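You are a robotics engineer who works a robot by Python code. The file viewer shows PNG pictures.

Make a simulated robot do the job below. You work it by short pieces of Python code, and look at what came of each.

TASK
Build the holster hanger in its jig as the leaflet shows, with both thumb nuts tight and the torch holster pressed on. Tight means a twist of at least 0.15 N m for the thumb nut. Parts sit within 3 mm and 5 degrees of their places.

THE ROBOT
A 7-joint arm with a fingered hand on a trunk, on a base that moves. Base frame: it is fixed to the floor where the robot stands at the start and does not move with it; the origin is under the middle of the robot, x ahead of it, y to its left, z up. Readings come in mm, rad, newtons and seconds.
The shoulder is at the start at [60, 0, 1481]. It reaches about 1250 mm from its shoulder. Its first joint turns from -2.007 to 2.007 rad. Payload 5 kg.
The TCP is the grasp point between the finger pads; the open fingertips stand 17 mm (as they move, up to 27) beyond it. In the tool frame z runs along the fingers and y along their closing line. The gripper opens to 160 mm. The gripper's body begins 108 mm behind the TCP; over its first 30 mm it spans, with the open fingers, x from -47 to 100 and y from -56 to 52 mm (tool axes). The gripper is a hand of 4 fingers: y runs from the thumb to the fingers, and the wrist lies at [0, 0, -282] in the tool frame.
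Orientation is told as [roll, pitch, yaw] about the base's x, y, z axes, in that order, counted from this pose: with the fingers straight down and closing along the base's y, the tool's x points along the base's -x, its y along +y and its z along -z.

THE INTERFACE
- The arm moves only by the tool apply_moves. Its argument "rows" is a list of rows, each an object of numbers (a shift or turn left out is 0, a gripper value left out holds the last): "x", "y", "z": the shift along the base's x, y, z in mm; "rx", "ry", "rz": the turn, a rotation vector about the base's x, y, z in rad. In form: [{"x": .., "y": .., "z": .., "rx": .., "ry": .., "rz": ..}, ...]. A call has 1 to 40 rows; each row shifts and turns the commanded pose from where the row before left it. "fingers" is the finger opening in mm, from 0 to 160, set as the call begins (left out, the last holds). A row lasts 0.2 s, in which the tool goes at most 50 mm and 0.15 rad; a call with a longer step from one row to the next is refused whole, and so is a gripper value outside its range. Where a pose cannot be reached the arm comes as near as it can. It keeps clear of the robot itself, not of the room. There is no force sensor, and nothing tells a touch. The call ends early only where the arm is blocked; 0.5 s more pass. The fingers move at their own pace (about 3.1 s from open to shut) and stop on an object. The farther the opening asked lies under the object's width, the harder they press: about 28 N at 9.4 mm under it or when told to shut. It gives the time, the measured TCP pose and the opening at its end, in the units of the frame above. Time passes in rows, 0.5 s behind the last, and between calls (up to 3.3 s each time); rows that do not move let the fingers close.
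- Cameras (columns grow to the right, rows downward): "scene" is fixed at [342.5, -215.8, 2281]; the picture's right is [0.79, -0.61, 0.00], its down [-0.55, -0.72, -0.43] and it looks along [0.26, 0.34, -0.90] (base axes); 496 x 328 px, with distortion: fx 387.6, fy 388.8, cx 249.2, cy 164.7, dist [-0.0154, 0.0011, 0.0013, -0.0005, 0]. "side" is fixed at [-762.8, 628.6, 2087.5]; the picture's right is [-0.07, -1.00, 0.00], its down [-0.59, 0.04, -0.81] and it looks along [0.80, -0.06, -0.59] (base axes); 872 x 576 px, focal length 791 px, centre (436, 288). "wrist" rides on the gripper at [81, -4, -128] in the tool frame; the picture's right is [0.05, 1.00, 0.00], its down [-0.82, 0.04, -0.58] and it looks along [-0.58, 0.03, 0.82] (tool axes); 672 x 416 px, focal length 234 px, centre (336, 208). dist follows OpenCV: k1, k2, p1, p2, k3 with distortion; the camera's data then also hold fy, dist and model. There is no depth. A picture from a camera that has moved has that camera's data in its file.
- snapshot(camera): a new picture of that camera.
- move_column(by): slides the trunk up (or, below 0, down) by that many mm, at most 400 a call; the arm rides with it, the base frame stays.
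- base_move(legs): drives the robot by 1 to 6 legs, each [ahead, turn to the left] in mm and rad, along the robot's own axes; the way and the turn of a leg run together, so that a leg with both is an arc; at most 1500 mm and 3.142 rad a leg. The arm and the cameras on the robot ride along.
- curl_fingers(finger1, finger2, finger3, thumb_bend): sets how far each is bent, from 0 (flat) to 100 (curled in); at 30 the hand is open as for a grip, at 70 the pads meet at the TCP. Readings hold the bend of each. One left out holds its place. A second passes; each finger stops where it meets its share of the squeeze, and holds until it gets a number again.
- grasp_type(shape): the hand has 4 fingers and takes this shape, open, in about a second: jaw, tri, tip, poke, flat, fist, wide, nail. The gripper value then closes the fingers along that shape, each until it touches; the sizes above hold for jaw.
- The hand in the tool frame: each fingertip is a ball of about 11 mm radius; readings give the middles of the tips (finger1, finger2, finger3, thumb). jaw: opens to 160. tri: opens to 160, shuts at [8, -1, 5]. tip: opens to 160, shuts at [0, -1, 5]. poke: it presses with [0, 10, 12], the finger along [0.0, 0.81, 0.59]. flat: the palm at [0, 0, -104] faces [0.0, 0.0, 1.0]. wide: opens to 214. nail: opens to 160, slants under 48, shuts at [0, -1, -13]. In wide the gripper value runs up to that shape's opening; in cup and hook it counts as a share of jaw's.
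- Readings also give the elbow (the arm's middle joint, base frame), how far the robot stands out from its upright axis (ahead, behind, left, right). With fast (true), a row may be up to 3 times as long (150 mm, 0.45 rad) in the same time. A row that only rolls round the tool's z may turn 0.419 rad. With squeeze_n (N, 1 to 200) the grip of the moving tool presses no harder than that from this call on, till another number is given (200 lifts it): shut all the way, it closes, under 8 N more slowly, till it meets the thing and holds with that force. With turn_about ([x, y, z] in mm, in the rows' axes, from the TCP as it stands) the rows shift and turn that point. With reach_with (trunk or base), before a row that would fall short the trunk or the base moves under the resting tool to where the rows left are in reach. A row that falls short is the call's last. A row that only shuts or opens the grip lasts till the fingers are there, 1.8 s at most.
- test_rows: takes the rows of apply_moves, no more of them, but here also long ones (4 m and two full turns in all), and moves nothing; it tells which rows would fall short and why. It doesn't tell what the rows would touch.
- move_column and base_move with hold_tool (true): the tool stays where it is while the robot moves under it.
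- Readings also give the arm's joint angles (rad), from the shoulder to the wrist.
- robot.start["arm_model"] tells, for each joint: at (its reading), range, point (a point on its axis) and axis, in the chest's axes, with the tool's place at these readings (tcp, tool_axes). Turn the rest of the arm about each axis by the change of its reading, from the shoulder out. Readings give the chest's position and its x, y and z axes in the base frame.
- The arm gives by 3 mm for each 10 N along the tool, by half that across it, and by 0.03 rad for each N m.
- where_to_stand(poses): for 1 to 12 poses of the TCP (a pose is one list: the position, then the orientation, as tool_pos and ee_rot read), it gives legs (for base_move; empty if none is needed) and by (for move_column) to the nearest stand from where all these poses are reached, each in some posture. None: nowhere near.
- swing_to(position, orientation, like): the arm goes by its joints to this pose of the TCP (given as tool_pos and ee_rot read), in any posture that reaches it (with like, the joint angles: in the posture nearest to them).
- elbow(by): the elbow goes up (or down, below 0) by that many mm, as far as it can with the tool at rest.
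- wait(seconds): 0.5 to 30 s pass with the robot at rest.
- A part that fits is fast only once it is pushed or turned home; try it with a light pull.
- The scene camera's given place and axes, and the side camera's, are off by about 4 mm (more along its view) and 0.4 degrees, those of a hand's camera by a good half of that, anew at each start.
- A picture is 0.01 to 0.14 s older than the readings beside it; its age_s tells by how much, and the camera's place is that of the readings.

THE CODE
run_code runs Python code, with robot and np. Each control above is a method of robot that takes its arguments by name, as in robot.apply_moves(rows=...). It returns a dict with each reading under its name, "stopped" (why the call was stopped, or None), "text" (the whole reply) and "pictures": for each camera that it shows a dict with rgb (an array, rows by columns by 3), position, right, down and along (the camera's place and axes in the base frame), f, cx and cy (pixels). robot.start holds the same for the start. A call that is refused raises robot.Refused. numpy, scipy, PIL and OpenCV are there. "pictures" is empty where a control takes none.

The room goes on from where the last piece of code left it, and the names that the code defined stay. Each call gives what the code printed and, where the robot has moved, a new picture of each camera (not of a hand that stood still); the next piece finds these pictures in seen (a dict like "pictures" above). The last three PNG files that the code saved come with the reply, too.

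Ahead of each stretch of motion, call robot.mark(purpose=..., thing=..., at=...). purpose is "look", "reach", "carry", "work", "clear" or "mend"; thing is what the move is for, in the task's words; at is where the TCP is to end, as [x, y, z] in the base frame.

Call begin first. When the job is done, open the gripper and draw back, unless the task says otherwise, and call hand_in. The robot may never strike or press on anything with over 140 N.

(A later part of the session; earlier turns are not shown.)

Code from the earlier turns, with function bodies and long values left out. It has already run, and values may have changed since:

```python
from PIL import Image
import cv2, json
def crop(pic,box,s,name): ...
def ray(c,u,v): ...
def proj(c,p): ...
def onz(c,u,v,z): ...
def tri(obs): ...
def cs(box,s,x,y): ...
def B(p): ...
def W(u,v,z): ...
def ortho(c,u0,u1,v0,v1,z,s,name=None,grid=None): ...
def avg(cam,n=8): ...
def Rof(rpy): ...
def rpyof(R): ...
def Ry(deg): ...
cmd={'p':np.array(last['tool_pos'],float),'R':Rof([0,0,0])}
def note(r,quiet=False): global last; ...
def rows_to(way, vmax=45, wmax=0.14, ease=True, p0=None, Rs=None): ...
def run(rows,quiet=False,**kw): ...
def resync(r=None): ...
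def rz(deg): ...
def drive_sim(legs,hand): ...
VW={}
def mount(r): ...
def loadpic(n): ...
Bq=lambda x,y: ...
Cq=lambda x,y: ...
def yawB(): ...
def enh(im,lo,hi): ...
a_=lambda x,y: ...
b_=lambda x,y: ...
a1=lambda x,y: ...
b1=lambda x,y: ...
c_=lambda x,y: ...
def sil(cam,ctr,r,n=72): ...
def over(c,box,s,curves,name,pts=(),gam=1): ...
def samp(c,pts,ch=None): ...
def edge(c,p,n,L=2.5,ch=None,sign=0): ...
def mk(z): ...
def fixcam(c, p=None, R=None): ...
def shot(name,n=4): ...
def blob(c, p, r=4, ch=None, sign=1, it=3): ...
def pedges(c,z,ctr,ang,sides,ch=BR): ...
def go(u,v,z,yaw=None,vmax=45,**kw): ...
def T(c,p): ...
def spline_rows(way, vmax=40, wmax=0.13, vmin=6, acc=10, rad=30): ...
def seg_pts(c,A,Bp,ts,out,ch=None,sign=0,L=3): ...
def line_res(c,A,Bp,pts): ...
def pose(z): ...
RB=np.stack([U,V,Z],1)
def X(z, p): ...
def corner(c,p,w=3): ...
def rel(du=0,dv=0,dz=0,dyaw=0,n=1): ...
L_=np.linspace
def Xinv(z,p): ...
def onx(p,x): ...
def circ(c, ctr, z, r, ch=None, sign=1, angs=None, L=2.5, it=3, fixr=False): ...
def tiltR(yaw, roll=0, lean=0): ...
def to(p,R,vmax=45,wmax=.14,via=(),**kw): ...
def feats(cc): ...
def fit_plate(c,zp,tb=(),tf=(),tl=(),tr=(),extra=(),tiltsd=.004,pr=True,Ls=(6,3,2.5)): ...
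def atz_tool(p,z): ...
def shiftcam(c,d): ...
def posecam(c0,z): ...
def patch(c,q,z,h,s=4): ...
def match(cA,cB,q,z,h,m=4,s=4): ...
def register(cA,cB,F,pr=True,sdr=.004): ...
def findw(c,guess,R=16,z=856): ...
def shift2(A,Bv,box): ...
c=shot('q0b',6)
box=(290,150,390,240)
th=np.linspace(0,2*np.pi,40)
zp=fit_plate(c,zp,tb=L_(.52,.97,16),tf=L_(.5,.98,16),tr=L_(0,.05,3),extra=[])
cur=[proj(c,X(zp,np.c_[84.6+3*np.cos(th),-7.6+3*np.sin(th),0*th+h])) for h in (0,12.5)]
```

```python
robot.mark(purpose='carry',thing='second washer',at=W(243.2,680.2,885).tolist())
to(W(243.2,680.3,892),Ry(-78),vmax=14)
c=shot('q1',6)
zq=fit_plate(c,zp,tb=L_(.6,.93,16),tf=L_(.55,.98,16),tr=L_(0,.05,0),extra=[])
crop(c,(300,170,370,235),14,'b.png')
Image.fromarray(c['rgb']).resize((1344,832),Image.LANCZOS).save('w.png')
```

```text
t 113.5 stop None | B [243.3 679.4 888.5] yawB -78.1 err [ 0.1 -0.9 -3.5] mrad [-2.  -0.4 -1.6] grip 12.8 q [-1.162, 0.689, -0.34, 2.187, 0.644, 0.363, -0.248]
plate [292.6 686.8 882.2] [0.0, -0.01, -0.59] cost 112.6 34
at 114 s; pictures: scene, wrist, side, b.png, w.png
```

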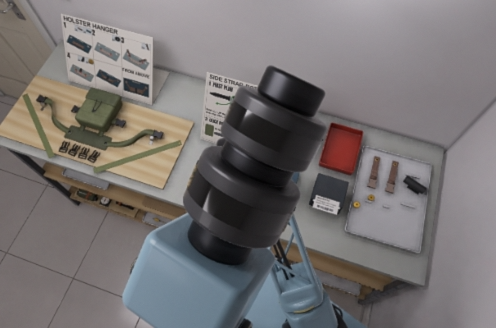

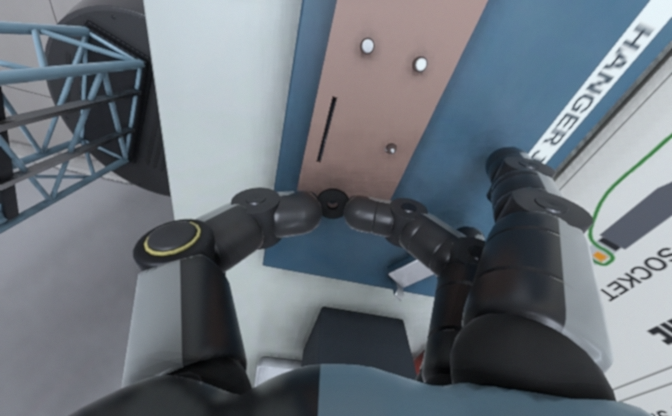

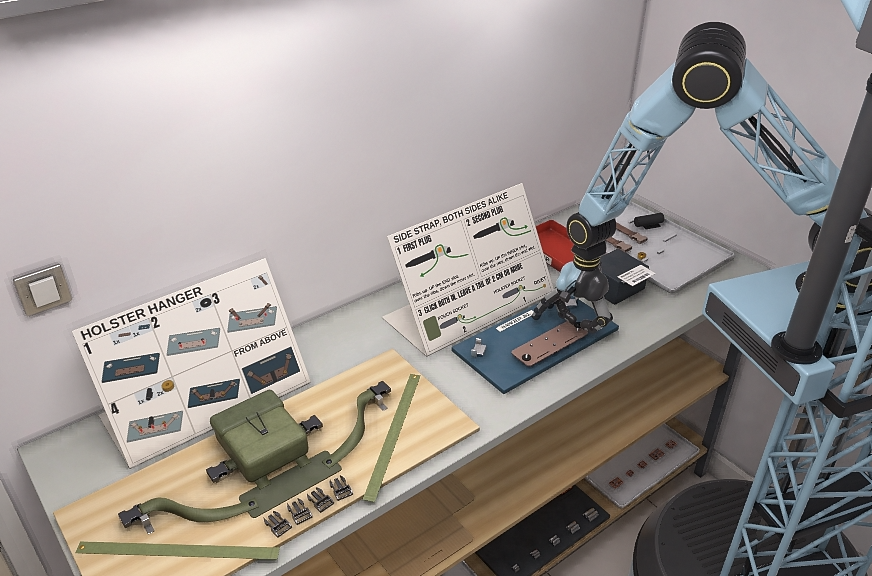

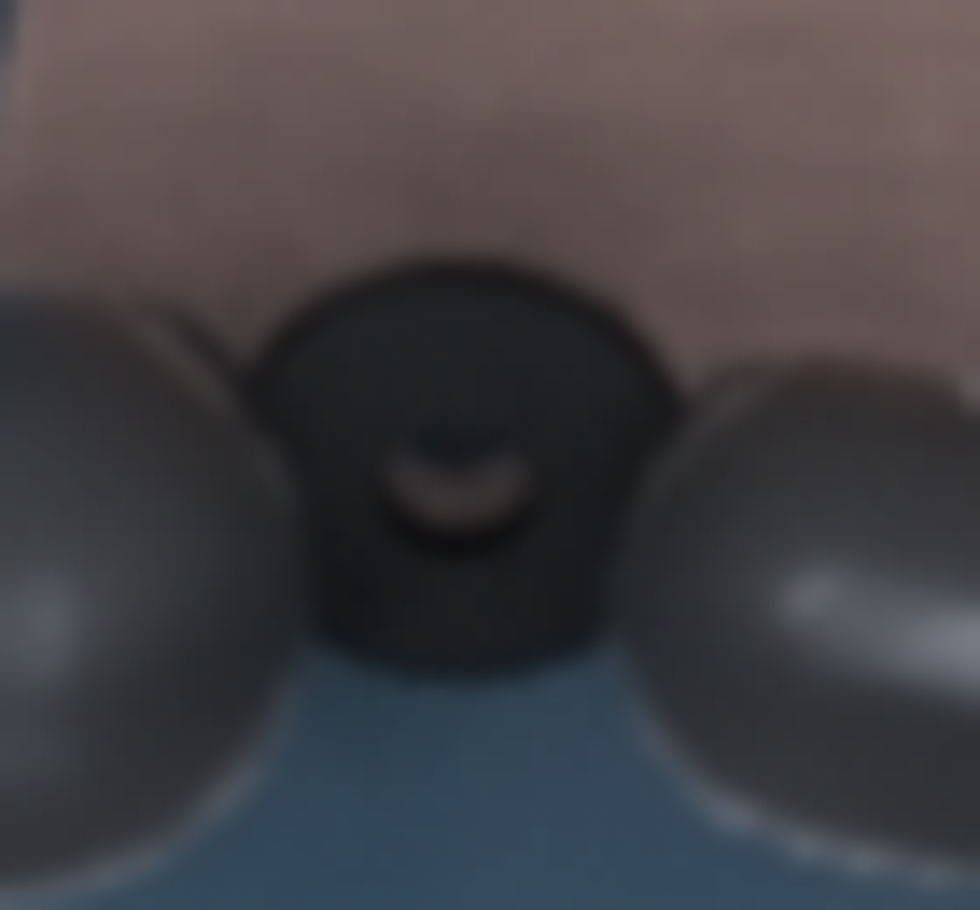

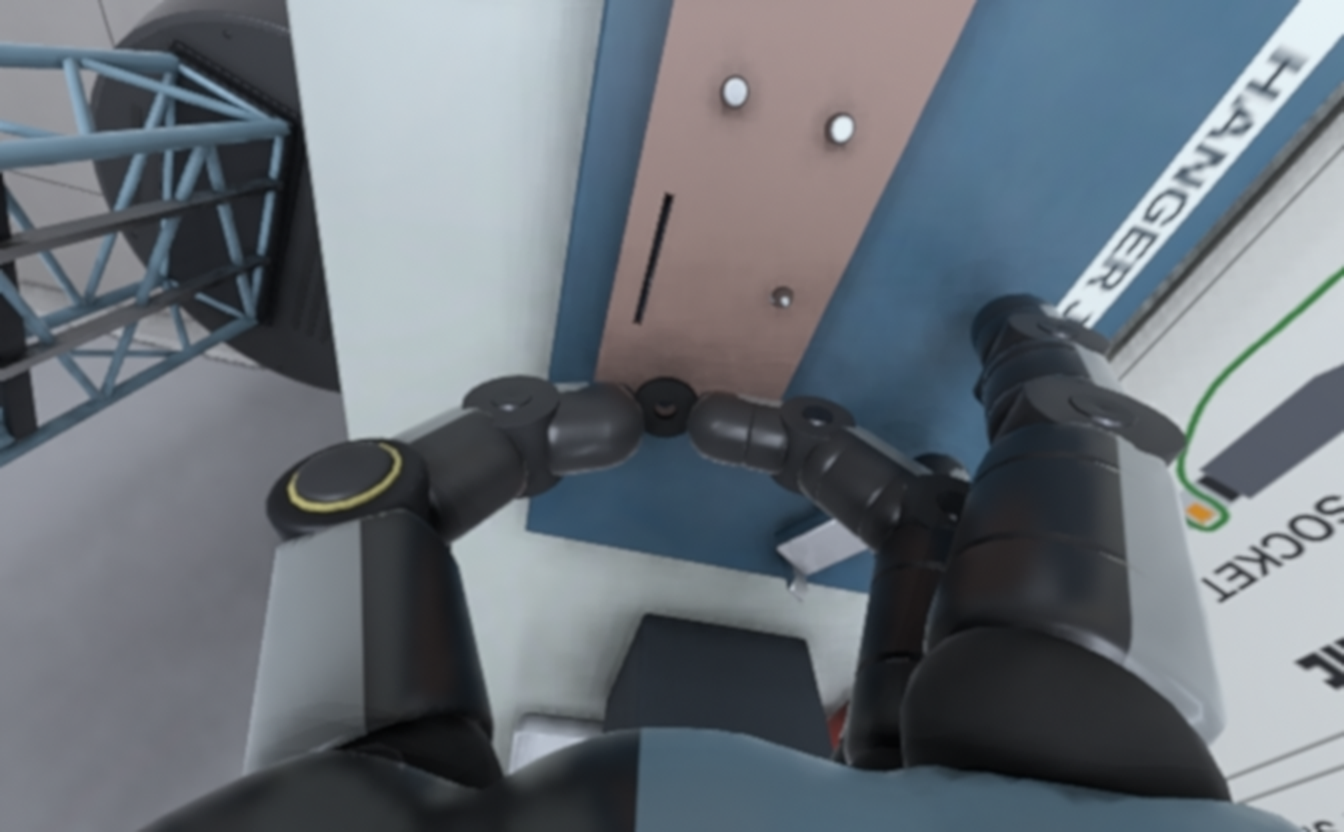

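```python
c0=VW['q0b']; c0=fixcam(c0)
f0=[blob(c0,p,5,None,1) for p in [(367.3,50),(411.8,65.5)]]
f1=[blob(c,p,5,None,1) for p in [(367.3,45.8),(420.6,64.5)]]
print(f0,f1)
```

```text
[(array([367.6,  50.1]), (9.276740112304687, 11.058365478515626)), (array([412.5,  65.7]), (8.75502685546875, 10.501829833984376))] [(array([367.7,  45.9]), (11.022471923828125, 13.28685791015625)), (array([421.1,  64.4]), (10.128905639648437, 12.645001220703126))]
at 114 s; pictures: none, as the robot has not moved
```

```python
P0=[Xinv(zp,onz(c0,*f[0],zp[2]+5)) for f in f0]; print(P0)
ex=[(P0[i],f1[i][0]) for i in range(2)]
zq=fit_plate(c,zp,tb=L_(.58,.9,16),tf=L_(.55,.95,16),extra=ex)
s=X(zq,(84.9,-7.8,12.5)); print(B(s),T(c,s),proj(c,s))
cur=[proj(c,X(zq,np.c_[84.9+3*np.cos(th),-7.8+3*np.sin(th),0*th+h])) for h in (0,12.5)]
over(c,(315,188,350,220),26,cur,'a.png',gam=.5)
```

```text
[array([  1., -14.,   5.]), array([ 1.1, 13.4,  5. ])]
plate [158.1 688.6 880.9] [0.01, -0.11, -0.5] cost 2.2 38
[242.9 680.1 893.5] [ 0.3 -0.2 -1.5] [[333.1 202.2]]
at 114 s; pictures: a.png
```

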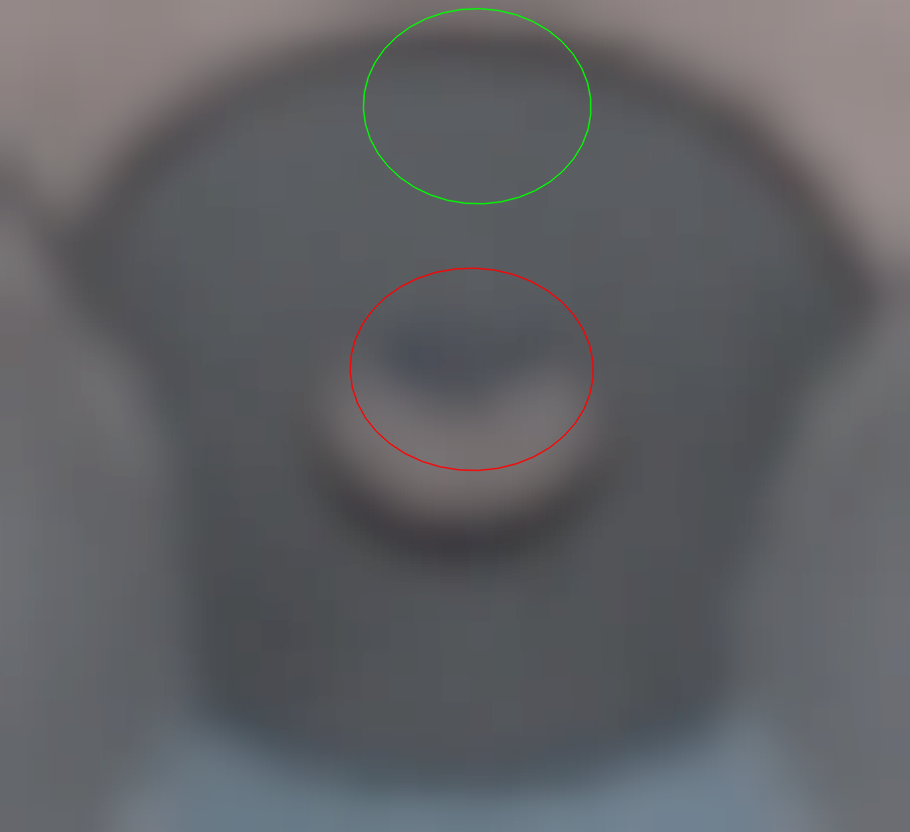

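```python
to(W(243.1,680.4,884.5),Ry(-78),vmax=4)
c=shot('q2',6)
over(c,(305,180,360,228),16,[],'a.png',gam=.5)
```

```text
t 114.4 stop None | B [243.1 680.2 883.1] yawB -78.0 err [ 0.  -0.2 -1.4] mrad [-0.   0.   0.4] grip 13.1 q [-1.15, 0.702, -0.326, 2.182, 0.649, 0.351, -0.255]
at 114 s; pictures: scene, wrist, side, a.png
```

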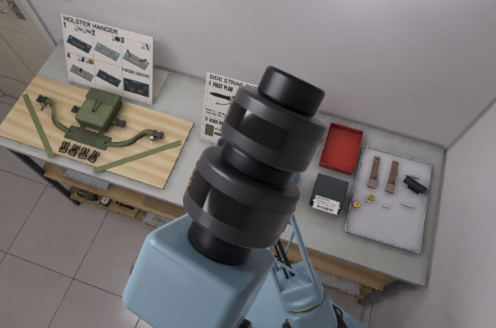

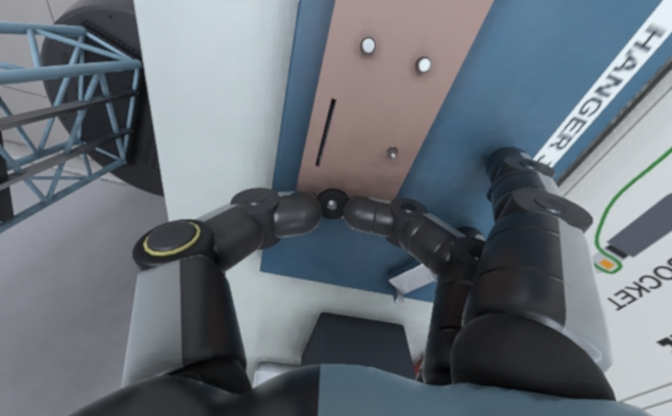

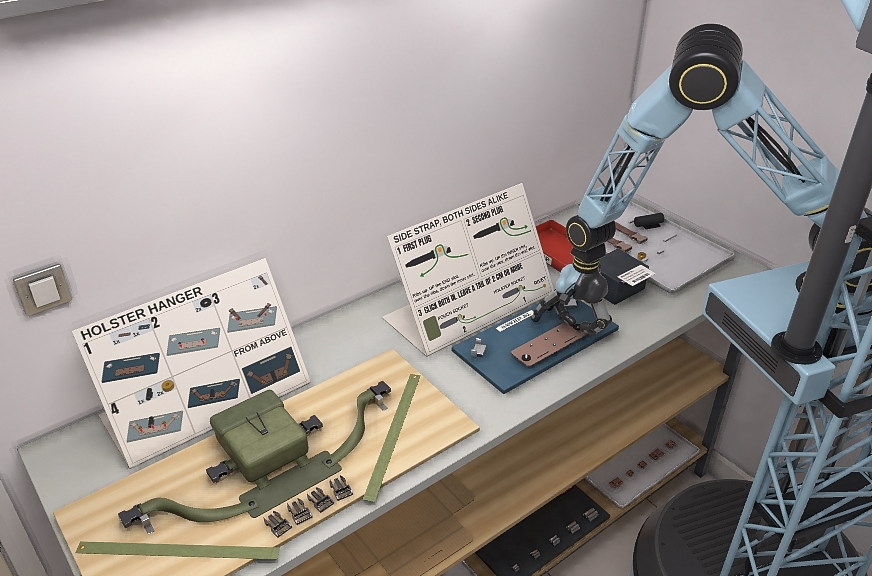

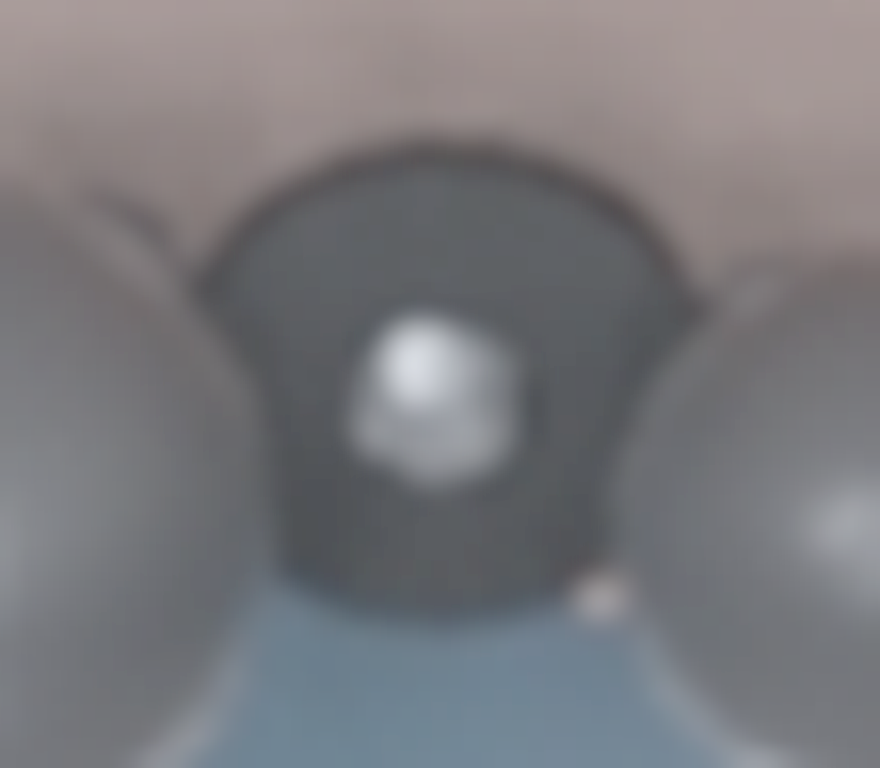

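```python
robot.mark(purpose='clear',thing='second washer',at=W(243,680,930).tolist())
run(rel(n=2),fingers=24)
to(W(243,683,930),Ry(-78),vmax=22)
c=shot('q3',6)
over(c,(295,140,375,210),12,[],'a.png',gam=.6)
Image.fromarray(c['rgb']).resize((1344,832),Image.LANCZOS).save('w.png')
```

```text
t 115.9 stop None | B [243.  680.3 883. ] yawB -78.0 err [-0.1 -0.1 -1.5] mrad [-0.   0.   0.4] grip 23.6 q [-1.15, 0.703, -0.326, 2.182, 0.651, 0.351, -0.255]
t 117.1 stop None | B [242.2 683.7 928.6] yawB -78.1 err [-0.8  0.7 -1.4] mrad [ 1.   0.2 -1.6] grip 23.7 q [-1.227, 0.628, -0.422, 2.189, 0.607, 0.438, -0.216]
at 117 s; pictures: scene, wrist, side, a.png, w.png
```

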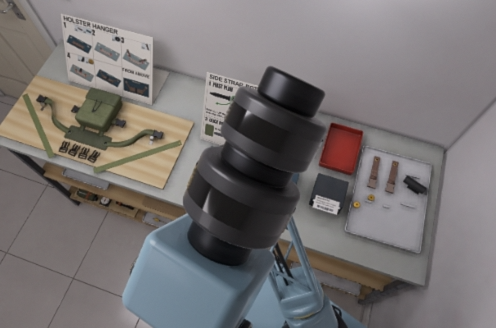

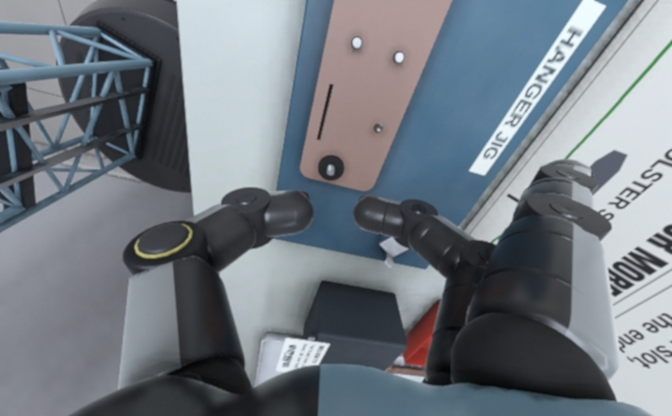

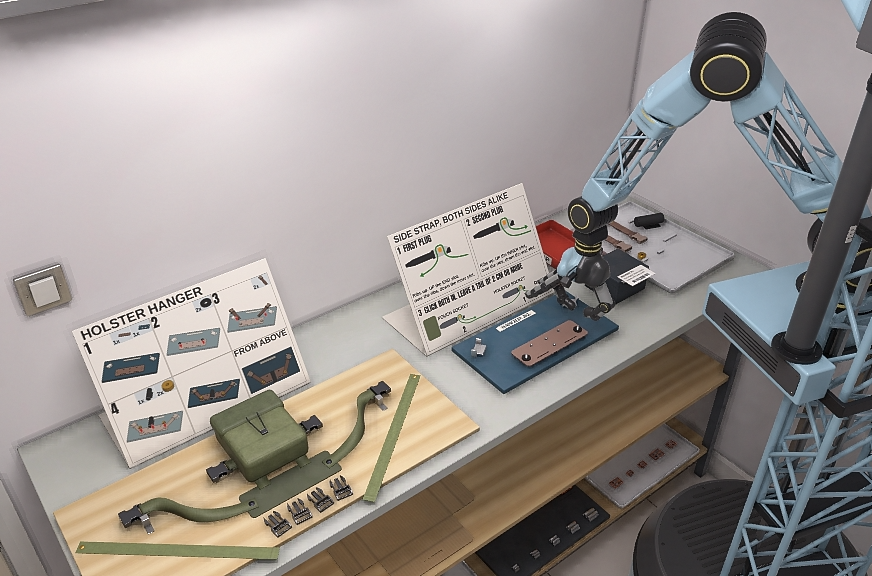

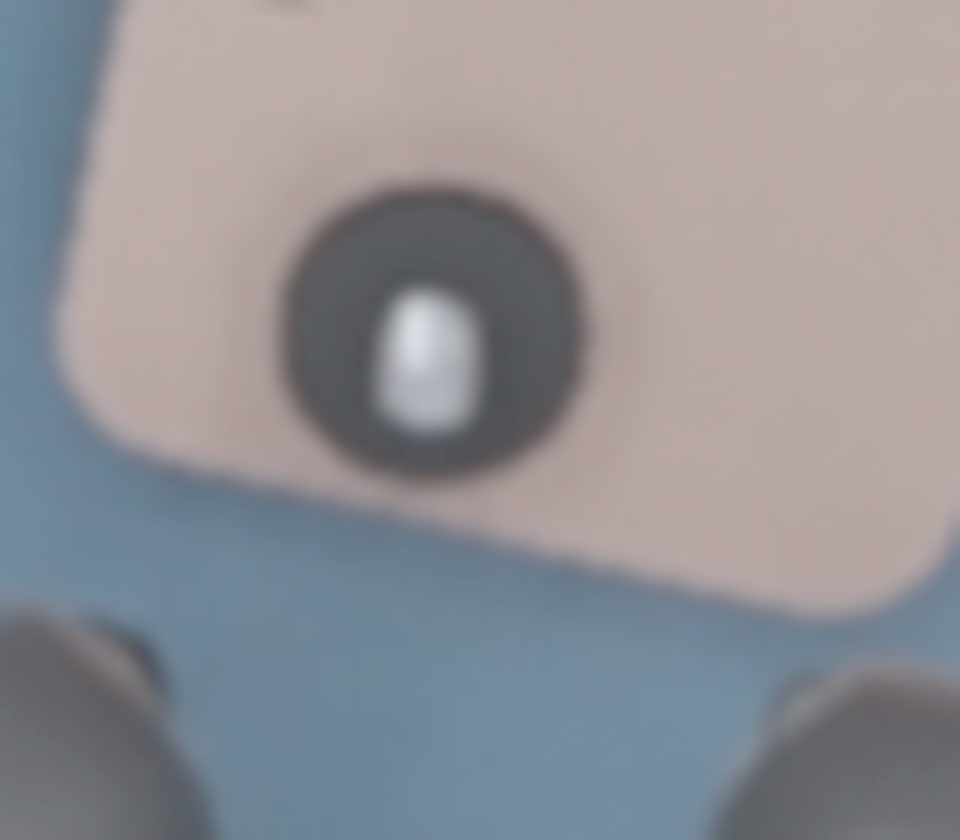

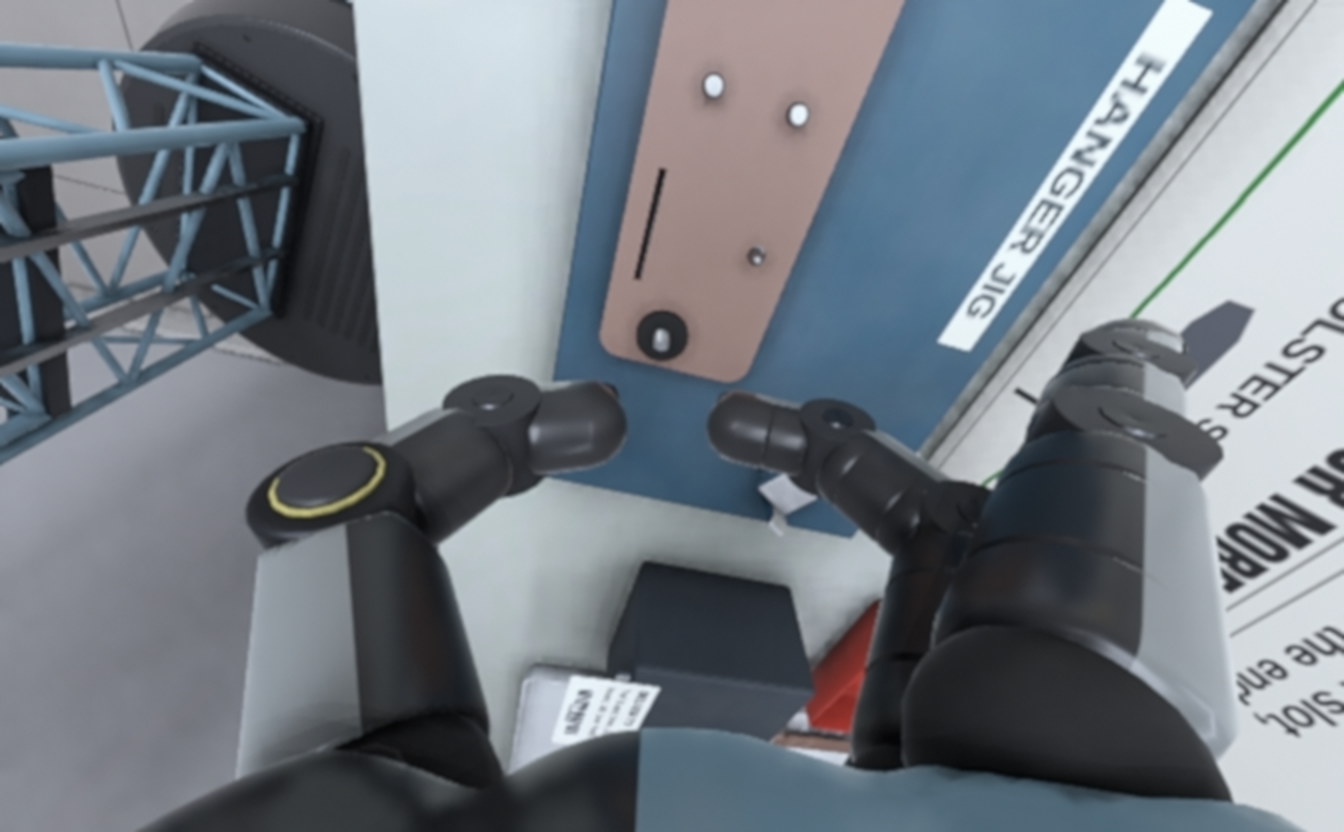

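```python
for k,v in VW.items():
    try:
        R=v['tR']; y=RB.T@R[:,1]
        print(k,B(v['tp']).round(0),round(np.degrees(np.arctan2(-y[1],-y[0])),0) , B(v['position']).round(0))
    except Exception as e: print(k,e)
s=avg('side',6)
a=np.array(crop(s,(80,262,320,430),6,'a.png'))
crop(s,(440,290,630,400),7,'b.png')
```

```text
jig0 [157. 716. 953.] 1.0 [ 161.  637. 1079.]
pre 'tR'
tray0 [728. 745. 950.] -91.0 [ 647.  744. 1078.]
tray1 [729. 732. 899.] -92.0 [ 646.  730. 1027.]
tray2 [728. 732. 883.] -92.0 [ 646.  729. 1011.]
tray3 [725. 733. 858.] -92.0 [643. 731. 985.]
tray4 [724. 733. 860.] -93.0 [642. 730. 988.]
tray5 [724. 733. 867.] -92.0 [642. 733. 995.]
tray6 [724. 733. 867.] -92.0 [642. 733. 995.]
jig1 [174. 660. 903.] 89.0 [ 257.  663. 1030.]
jig2 [162. 688. 886.] 89.0 [ 243.  691. 1015.]
jig3 [159. 687. 883.] 89.0 [ 240.  690. 1012.]
jig4 [160. 686. 880.] 89.0 [ 242.  689. 1008.]
jig5 [160. 685. 920.] 89.0 [ 240.  689. 1048.]
w0 [820. 940. 935.] -72.0 [ 745.  913. 1063.]
w1 [831. 988. 865.] -70.0 [757. 954. 993.]
w2 [831. 989. 857.] -70.0 [757. 954. 984.]
w3 [832. 986. 856.] -67.0 [753. 942. 977.]
w4 [832. 986. 855.] -67.0 [751. 944. 978.]
w5 [818. 985. 855.] -45.0 [757. 918. 979.]
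w6 [819. 991. 860.] -51.0 [751. 931. 983.]
w7 [820. 992. 856.] -51.0 [753. 930. 979.]
w8 [797. 992. 855.] -44.0 [740. 928. 981.]
w9 [796. 993. 867.] -24.0 [767. 916. 995.]
w10 [ 775. 1004.  856.] -22.0 [757. 924. 984.]
w11 [ 769. 1001.  858.] -22.0 [752. 920. 984.]
w12 [782. 993. 862.] -22.0 [757. 915. 989.]
w13 [781. 991. 853.] -22.0 [753. 915. 982.]
w14 [782. 992. 879.] -22.0 [ 755.  915. 1007.]
p0 [ 79. 683. 914.] 0.0 [  83.  602. 1043.]
p1 [ 74. 679. 890.] 0.0 [  77.  598. 1019.]
p2 [ 72. 679. 881.] 0.0 [  77.  600. 1009.]
p3 [ 74. 679. 904.] 0.0 [  78.  599. 1032.]
x0 [779. 847. 897.] 0.0 [ 796.  766. 1024.]
x1 [780. 840. 878.] 0.0 [ 795.  758. 1006.]
x2 [779. 809. 879.] 0.0 [ 797.  727. 1006.]
x3 [780. 830. 878.] 0.0 [ 799.  748. 1004.]
x4_0 [781. 804. 877.] 0.0 [ 798.  722. 1006.]
x4_1 [782. 774. 877.] 0.0 [ 798.  692. 1005.]
x5 [771. 749. 878.] 0.0 [ 786.  668. 1006.]
x6 [821. 735. 863.] -78.0 [741. 714. 992.]
x7 [821. 734. 853.] -78.0 [740. 713. 981.]
x8 [818. 734. 880.] -78.0 [ 739.  713. 1008.]
q0 [241. 677. 914.] -78.0 [ 164.  657. 1043.]
q0b [241. 677. 914.] -78.0 [ 164.  657. 1043.]
q1 [243. 679. 888.] -78.0 [ 164.  660. 1018.]
q2 [243. 680. 883.] -78.0 [ 163.  659. 1012.]
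q3 [242. 684. 929.] -78.0 [ 164.  661. 1057.]
at 117 s; pictures: a.png, b.png
```

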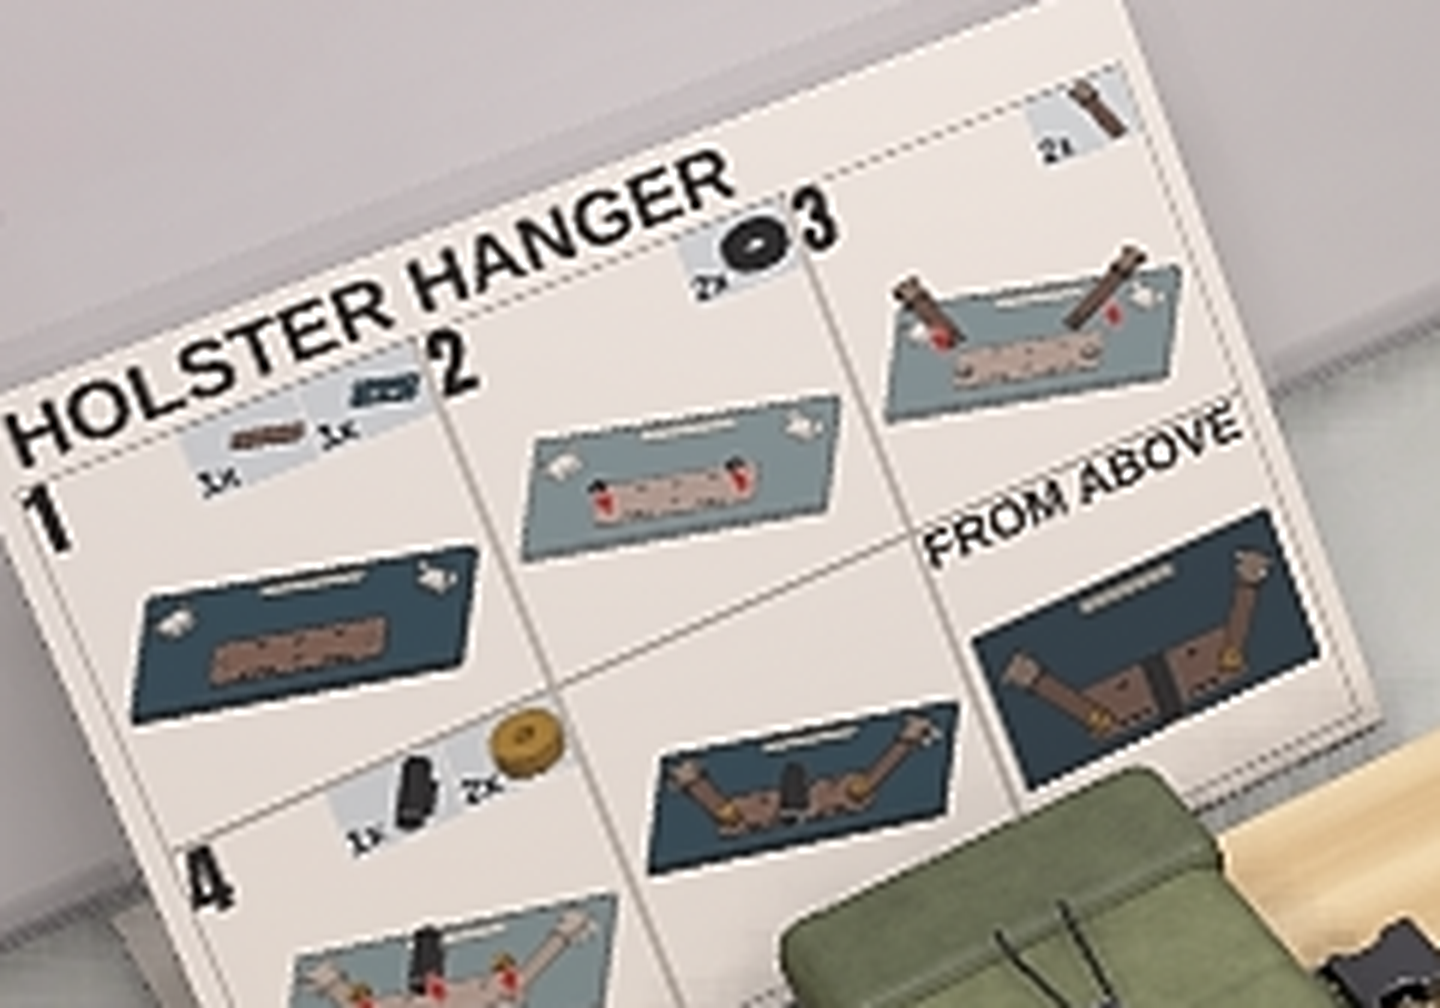

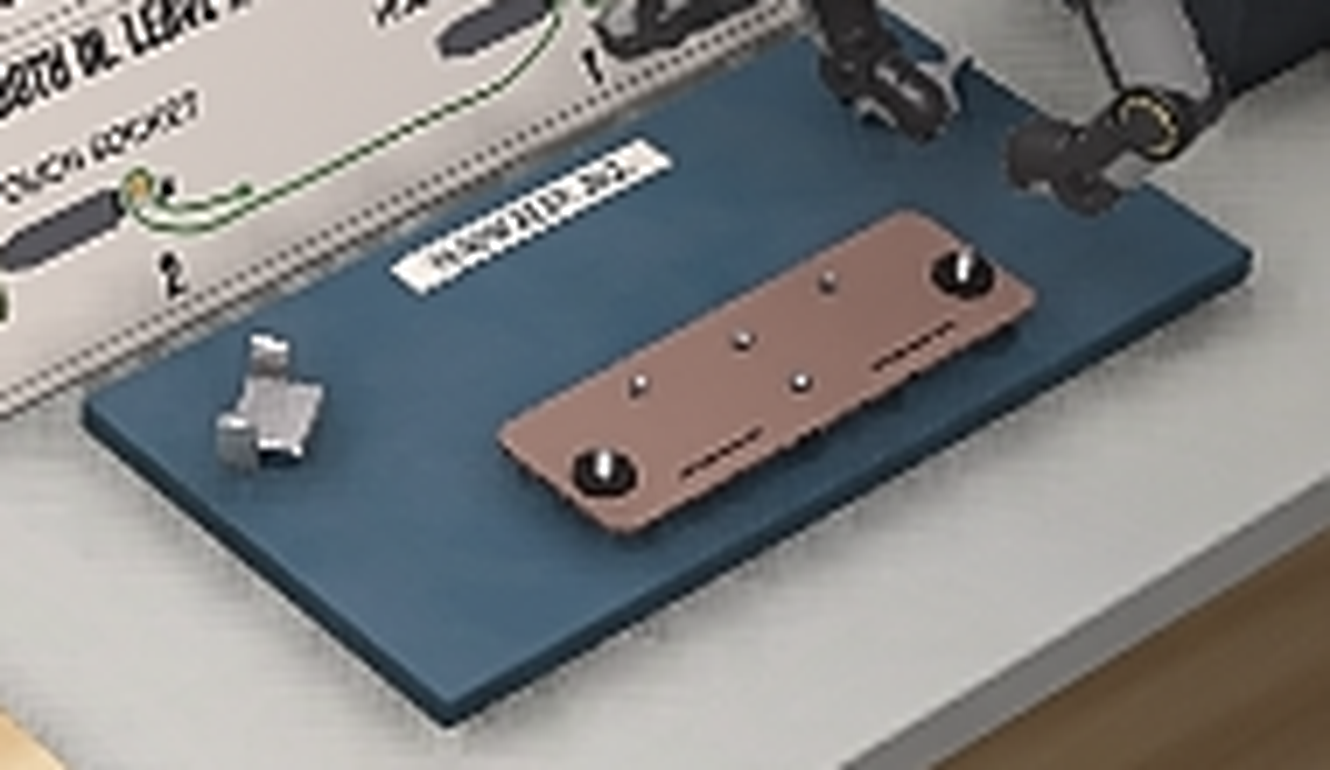

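```python
def sheet(names,name,s=1):
    ims=[cv2.resize(np.ascontiguousarray(VW[k]['rgb']),None,fx=s,fy=s,interpolation=cv2.INTER_CUBIC) for k in names]
    rows=[np.hstack(ims[i:i+2]) for i in range(0,len(ims),2)]
    Image.fromarray(np.vstack(rows)).save(name)
sheet(['jig0','p0','p3','jig5'],'a.png',1.3)
sheet(['x0','x5','w9','w0'],'b.png',1.3)
sheet(['tray0','x8','w14','x4_1'],'w.png',1.3)
```

```text
at 117 s; pictures: a.png, b.png, w.png
```

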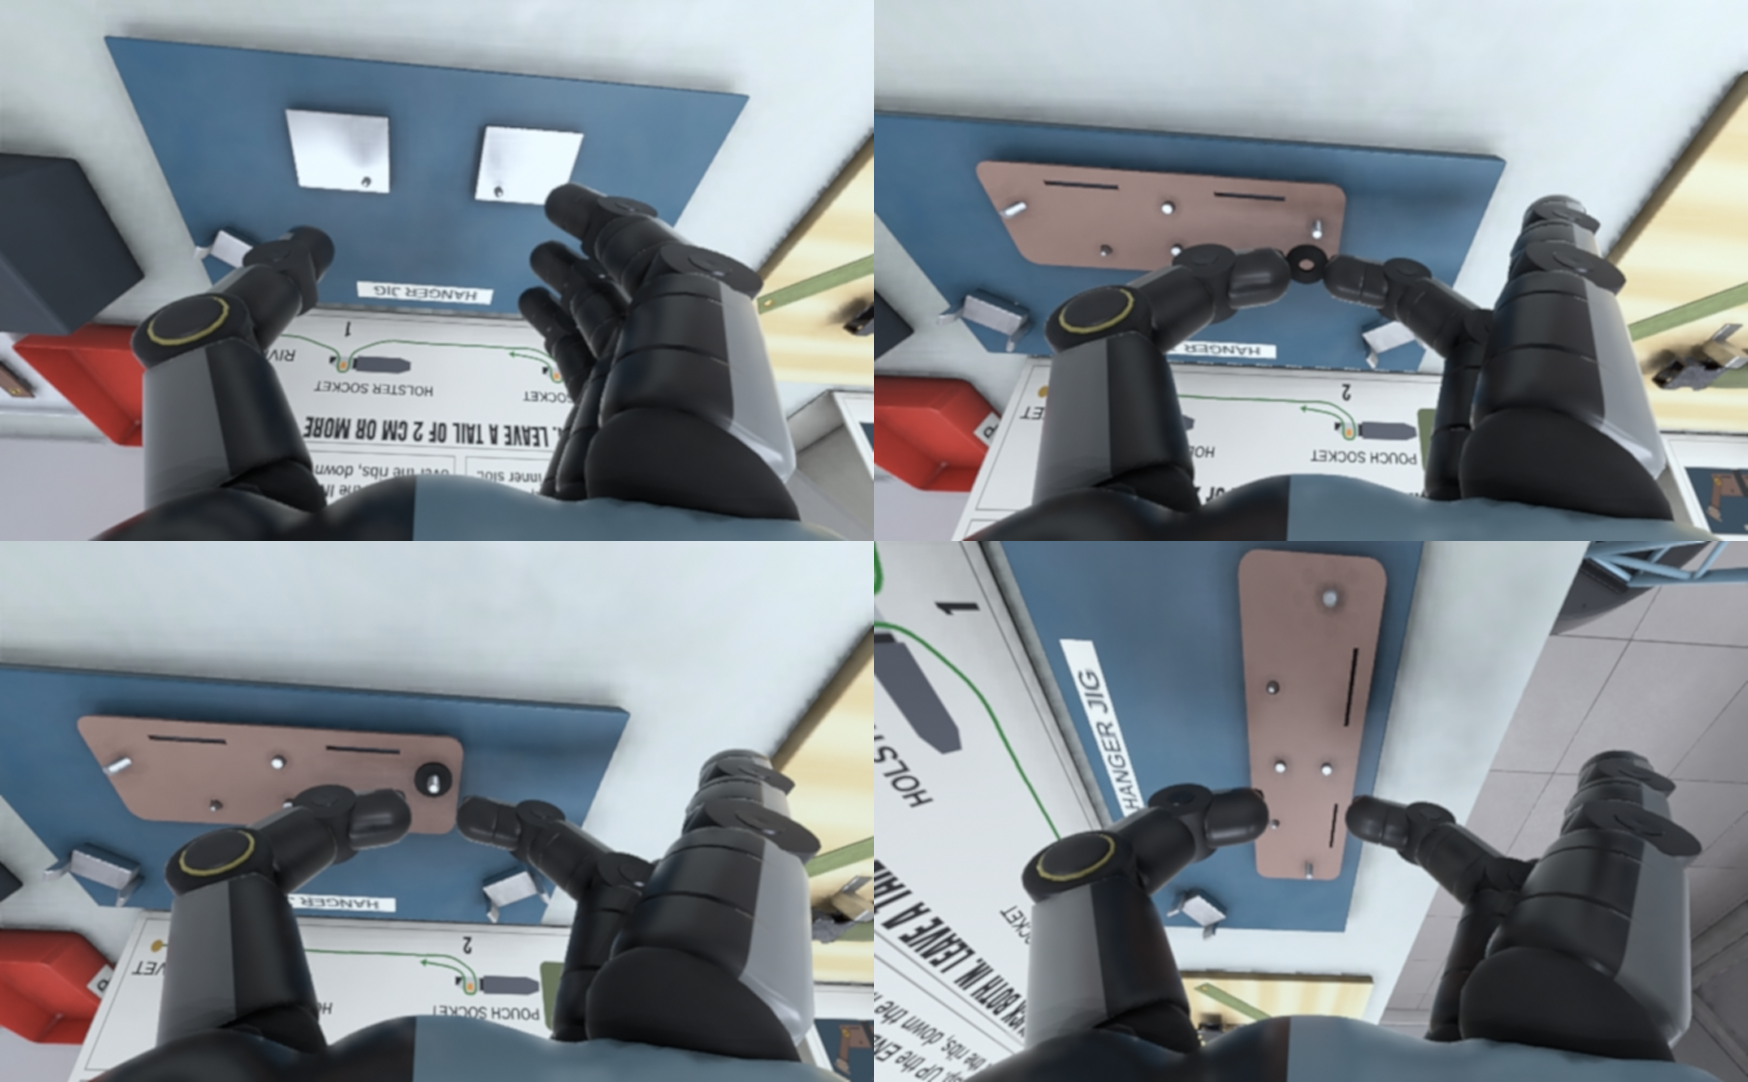

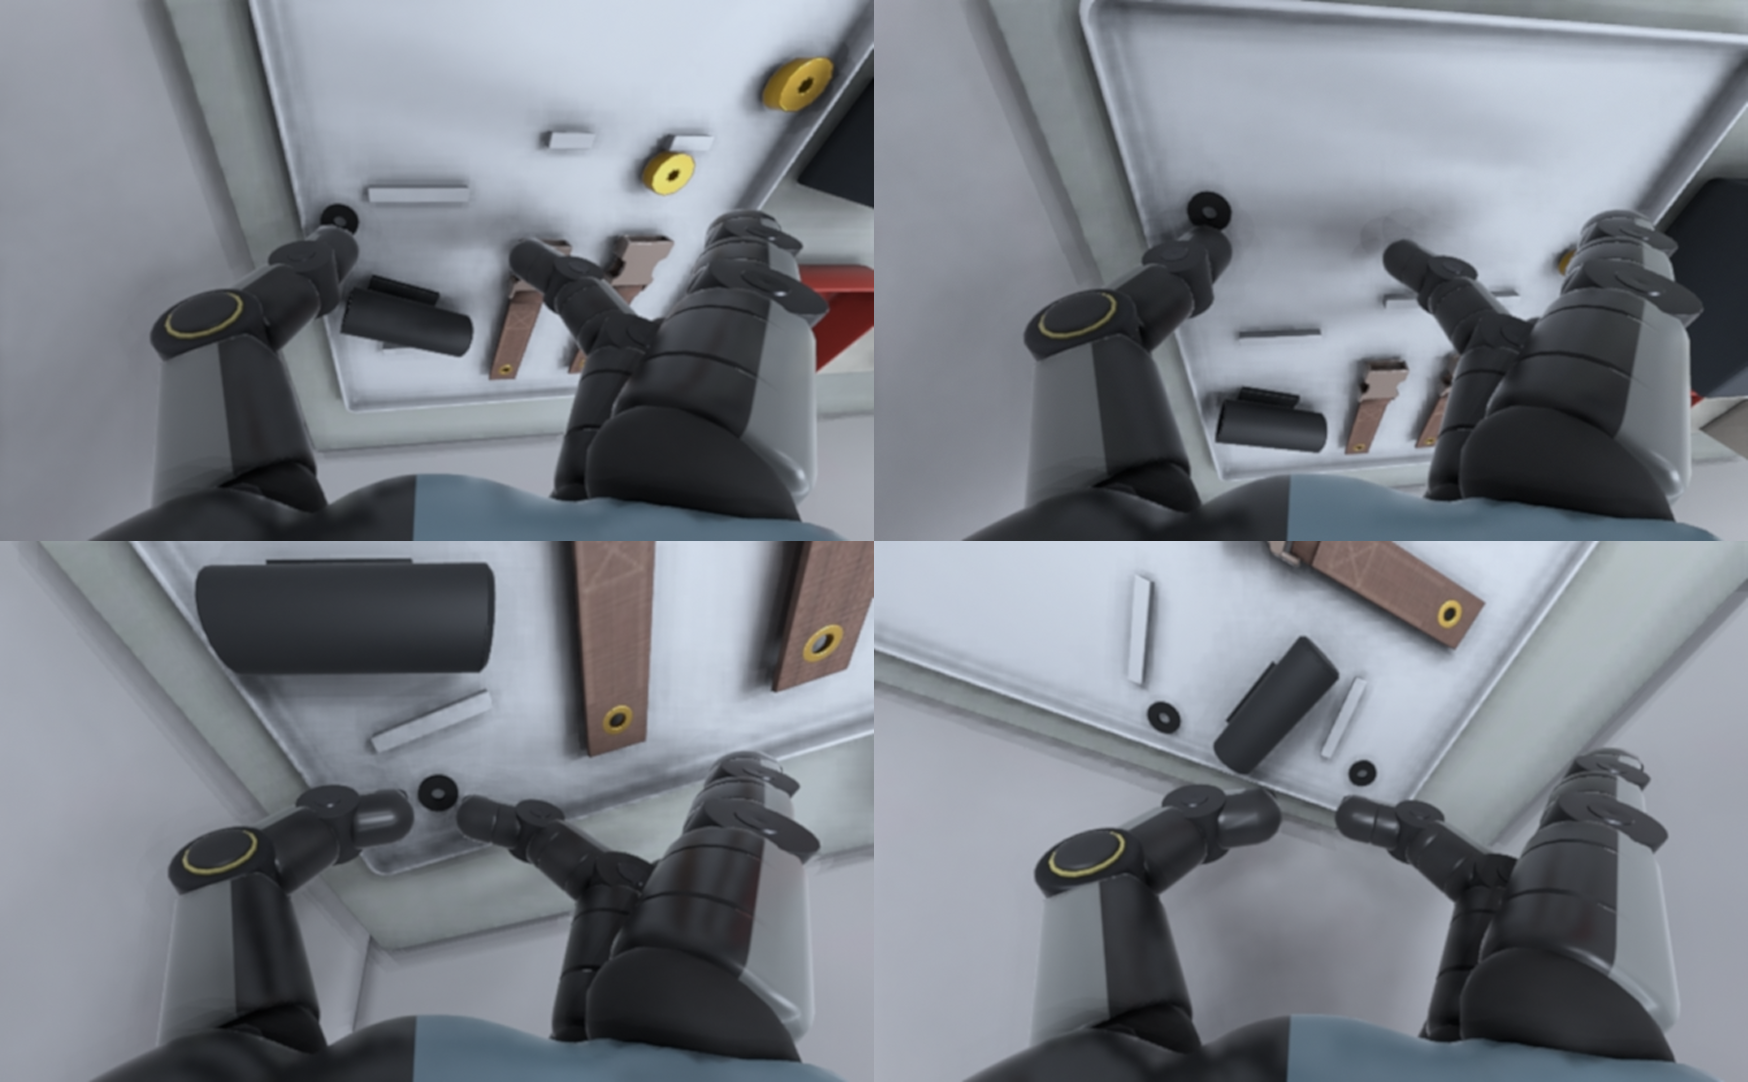

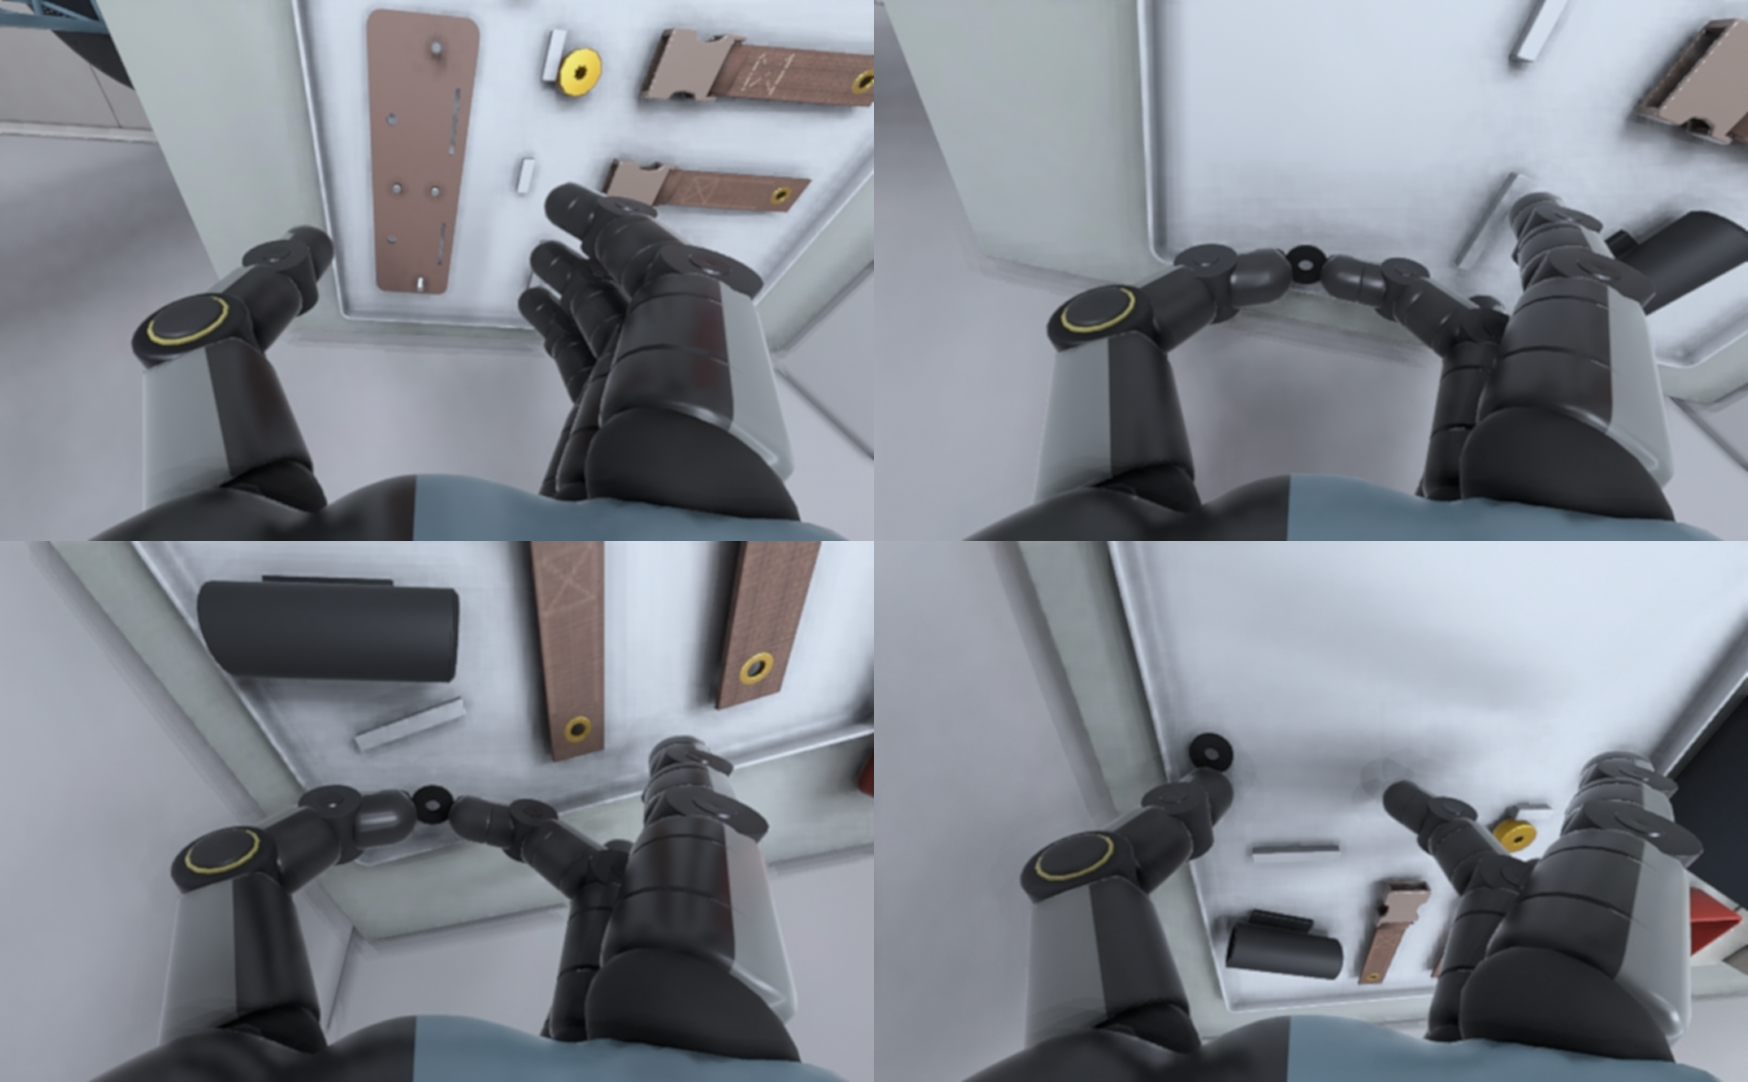

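```python
def tile(items,name,s=10,gam=1,per=2):
    ims=[]
    for k,box in items:
        cc=VW[k] if isinstance(k,str) else k
        im=cv2.resize(np.ascontiguousarray(cc['rgb'][box[1]:box[3],box[0]:box[2]]),None,fx=s,fy=s,interpolation=cv2.INTER_CUBIC)
        im=(255*(im/255.)**gam).astype(np.uint8).copy()
        for x in range(-(-box[0]//10)*10,box[2],10):
            cv2.line(im,((x-box[0])*s,0),((x-box[0])*s,8),(255,255,0),1); cv2.putText(im,str(x),((x-box[0])*s+2,20),0,.4,(255,255,0),1)
        for y in range(-(-box[1]//10)*10,box[3],10):
            cv2.line(im,(0,(y-box[1])*s),(8,(y-box[1])*s),(255,255,0),1); cv2.putText(im,str(y),(10,(y-box[1])*s+4),0,.4,(255,255,0),1)
        ims.append(im)
    h=max(i.shape[0] for i in ims); w=max(i.shape[1] for i in ims)
    ims=[np.pad(i,((0,h-i.shape[0]),(0,w-i.shape[1]),(0,0))) for i in ims]
    while len(ims)%per: ims.append(ims[0]*0)
    Image.fromarray(np.vstack([np.hstack(ims[i:i+per]) for i in range(0,len(ims),per)])).save(name)
tile([('p3',(20,220,120,300)),('p3',(355,230,435,310)),('q1',(370,240,450,310)),('jig5',(210,250,290,320))],'a.png',8)
tile([('p2',(0,225,100,305)),('p2',(355,240,435,320)),('jig4',(200,270,280,340)),('jig1',(200,270,280,340))],'b.png',8)
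```

```text
at 117 s; pictures: a.png, b.png
```

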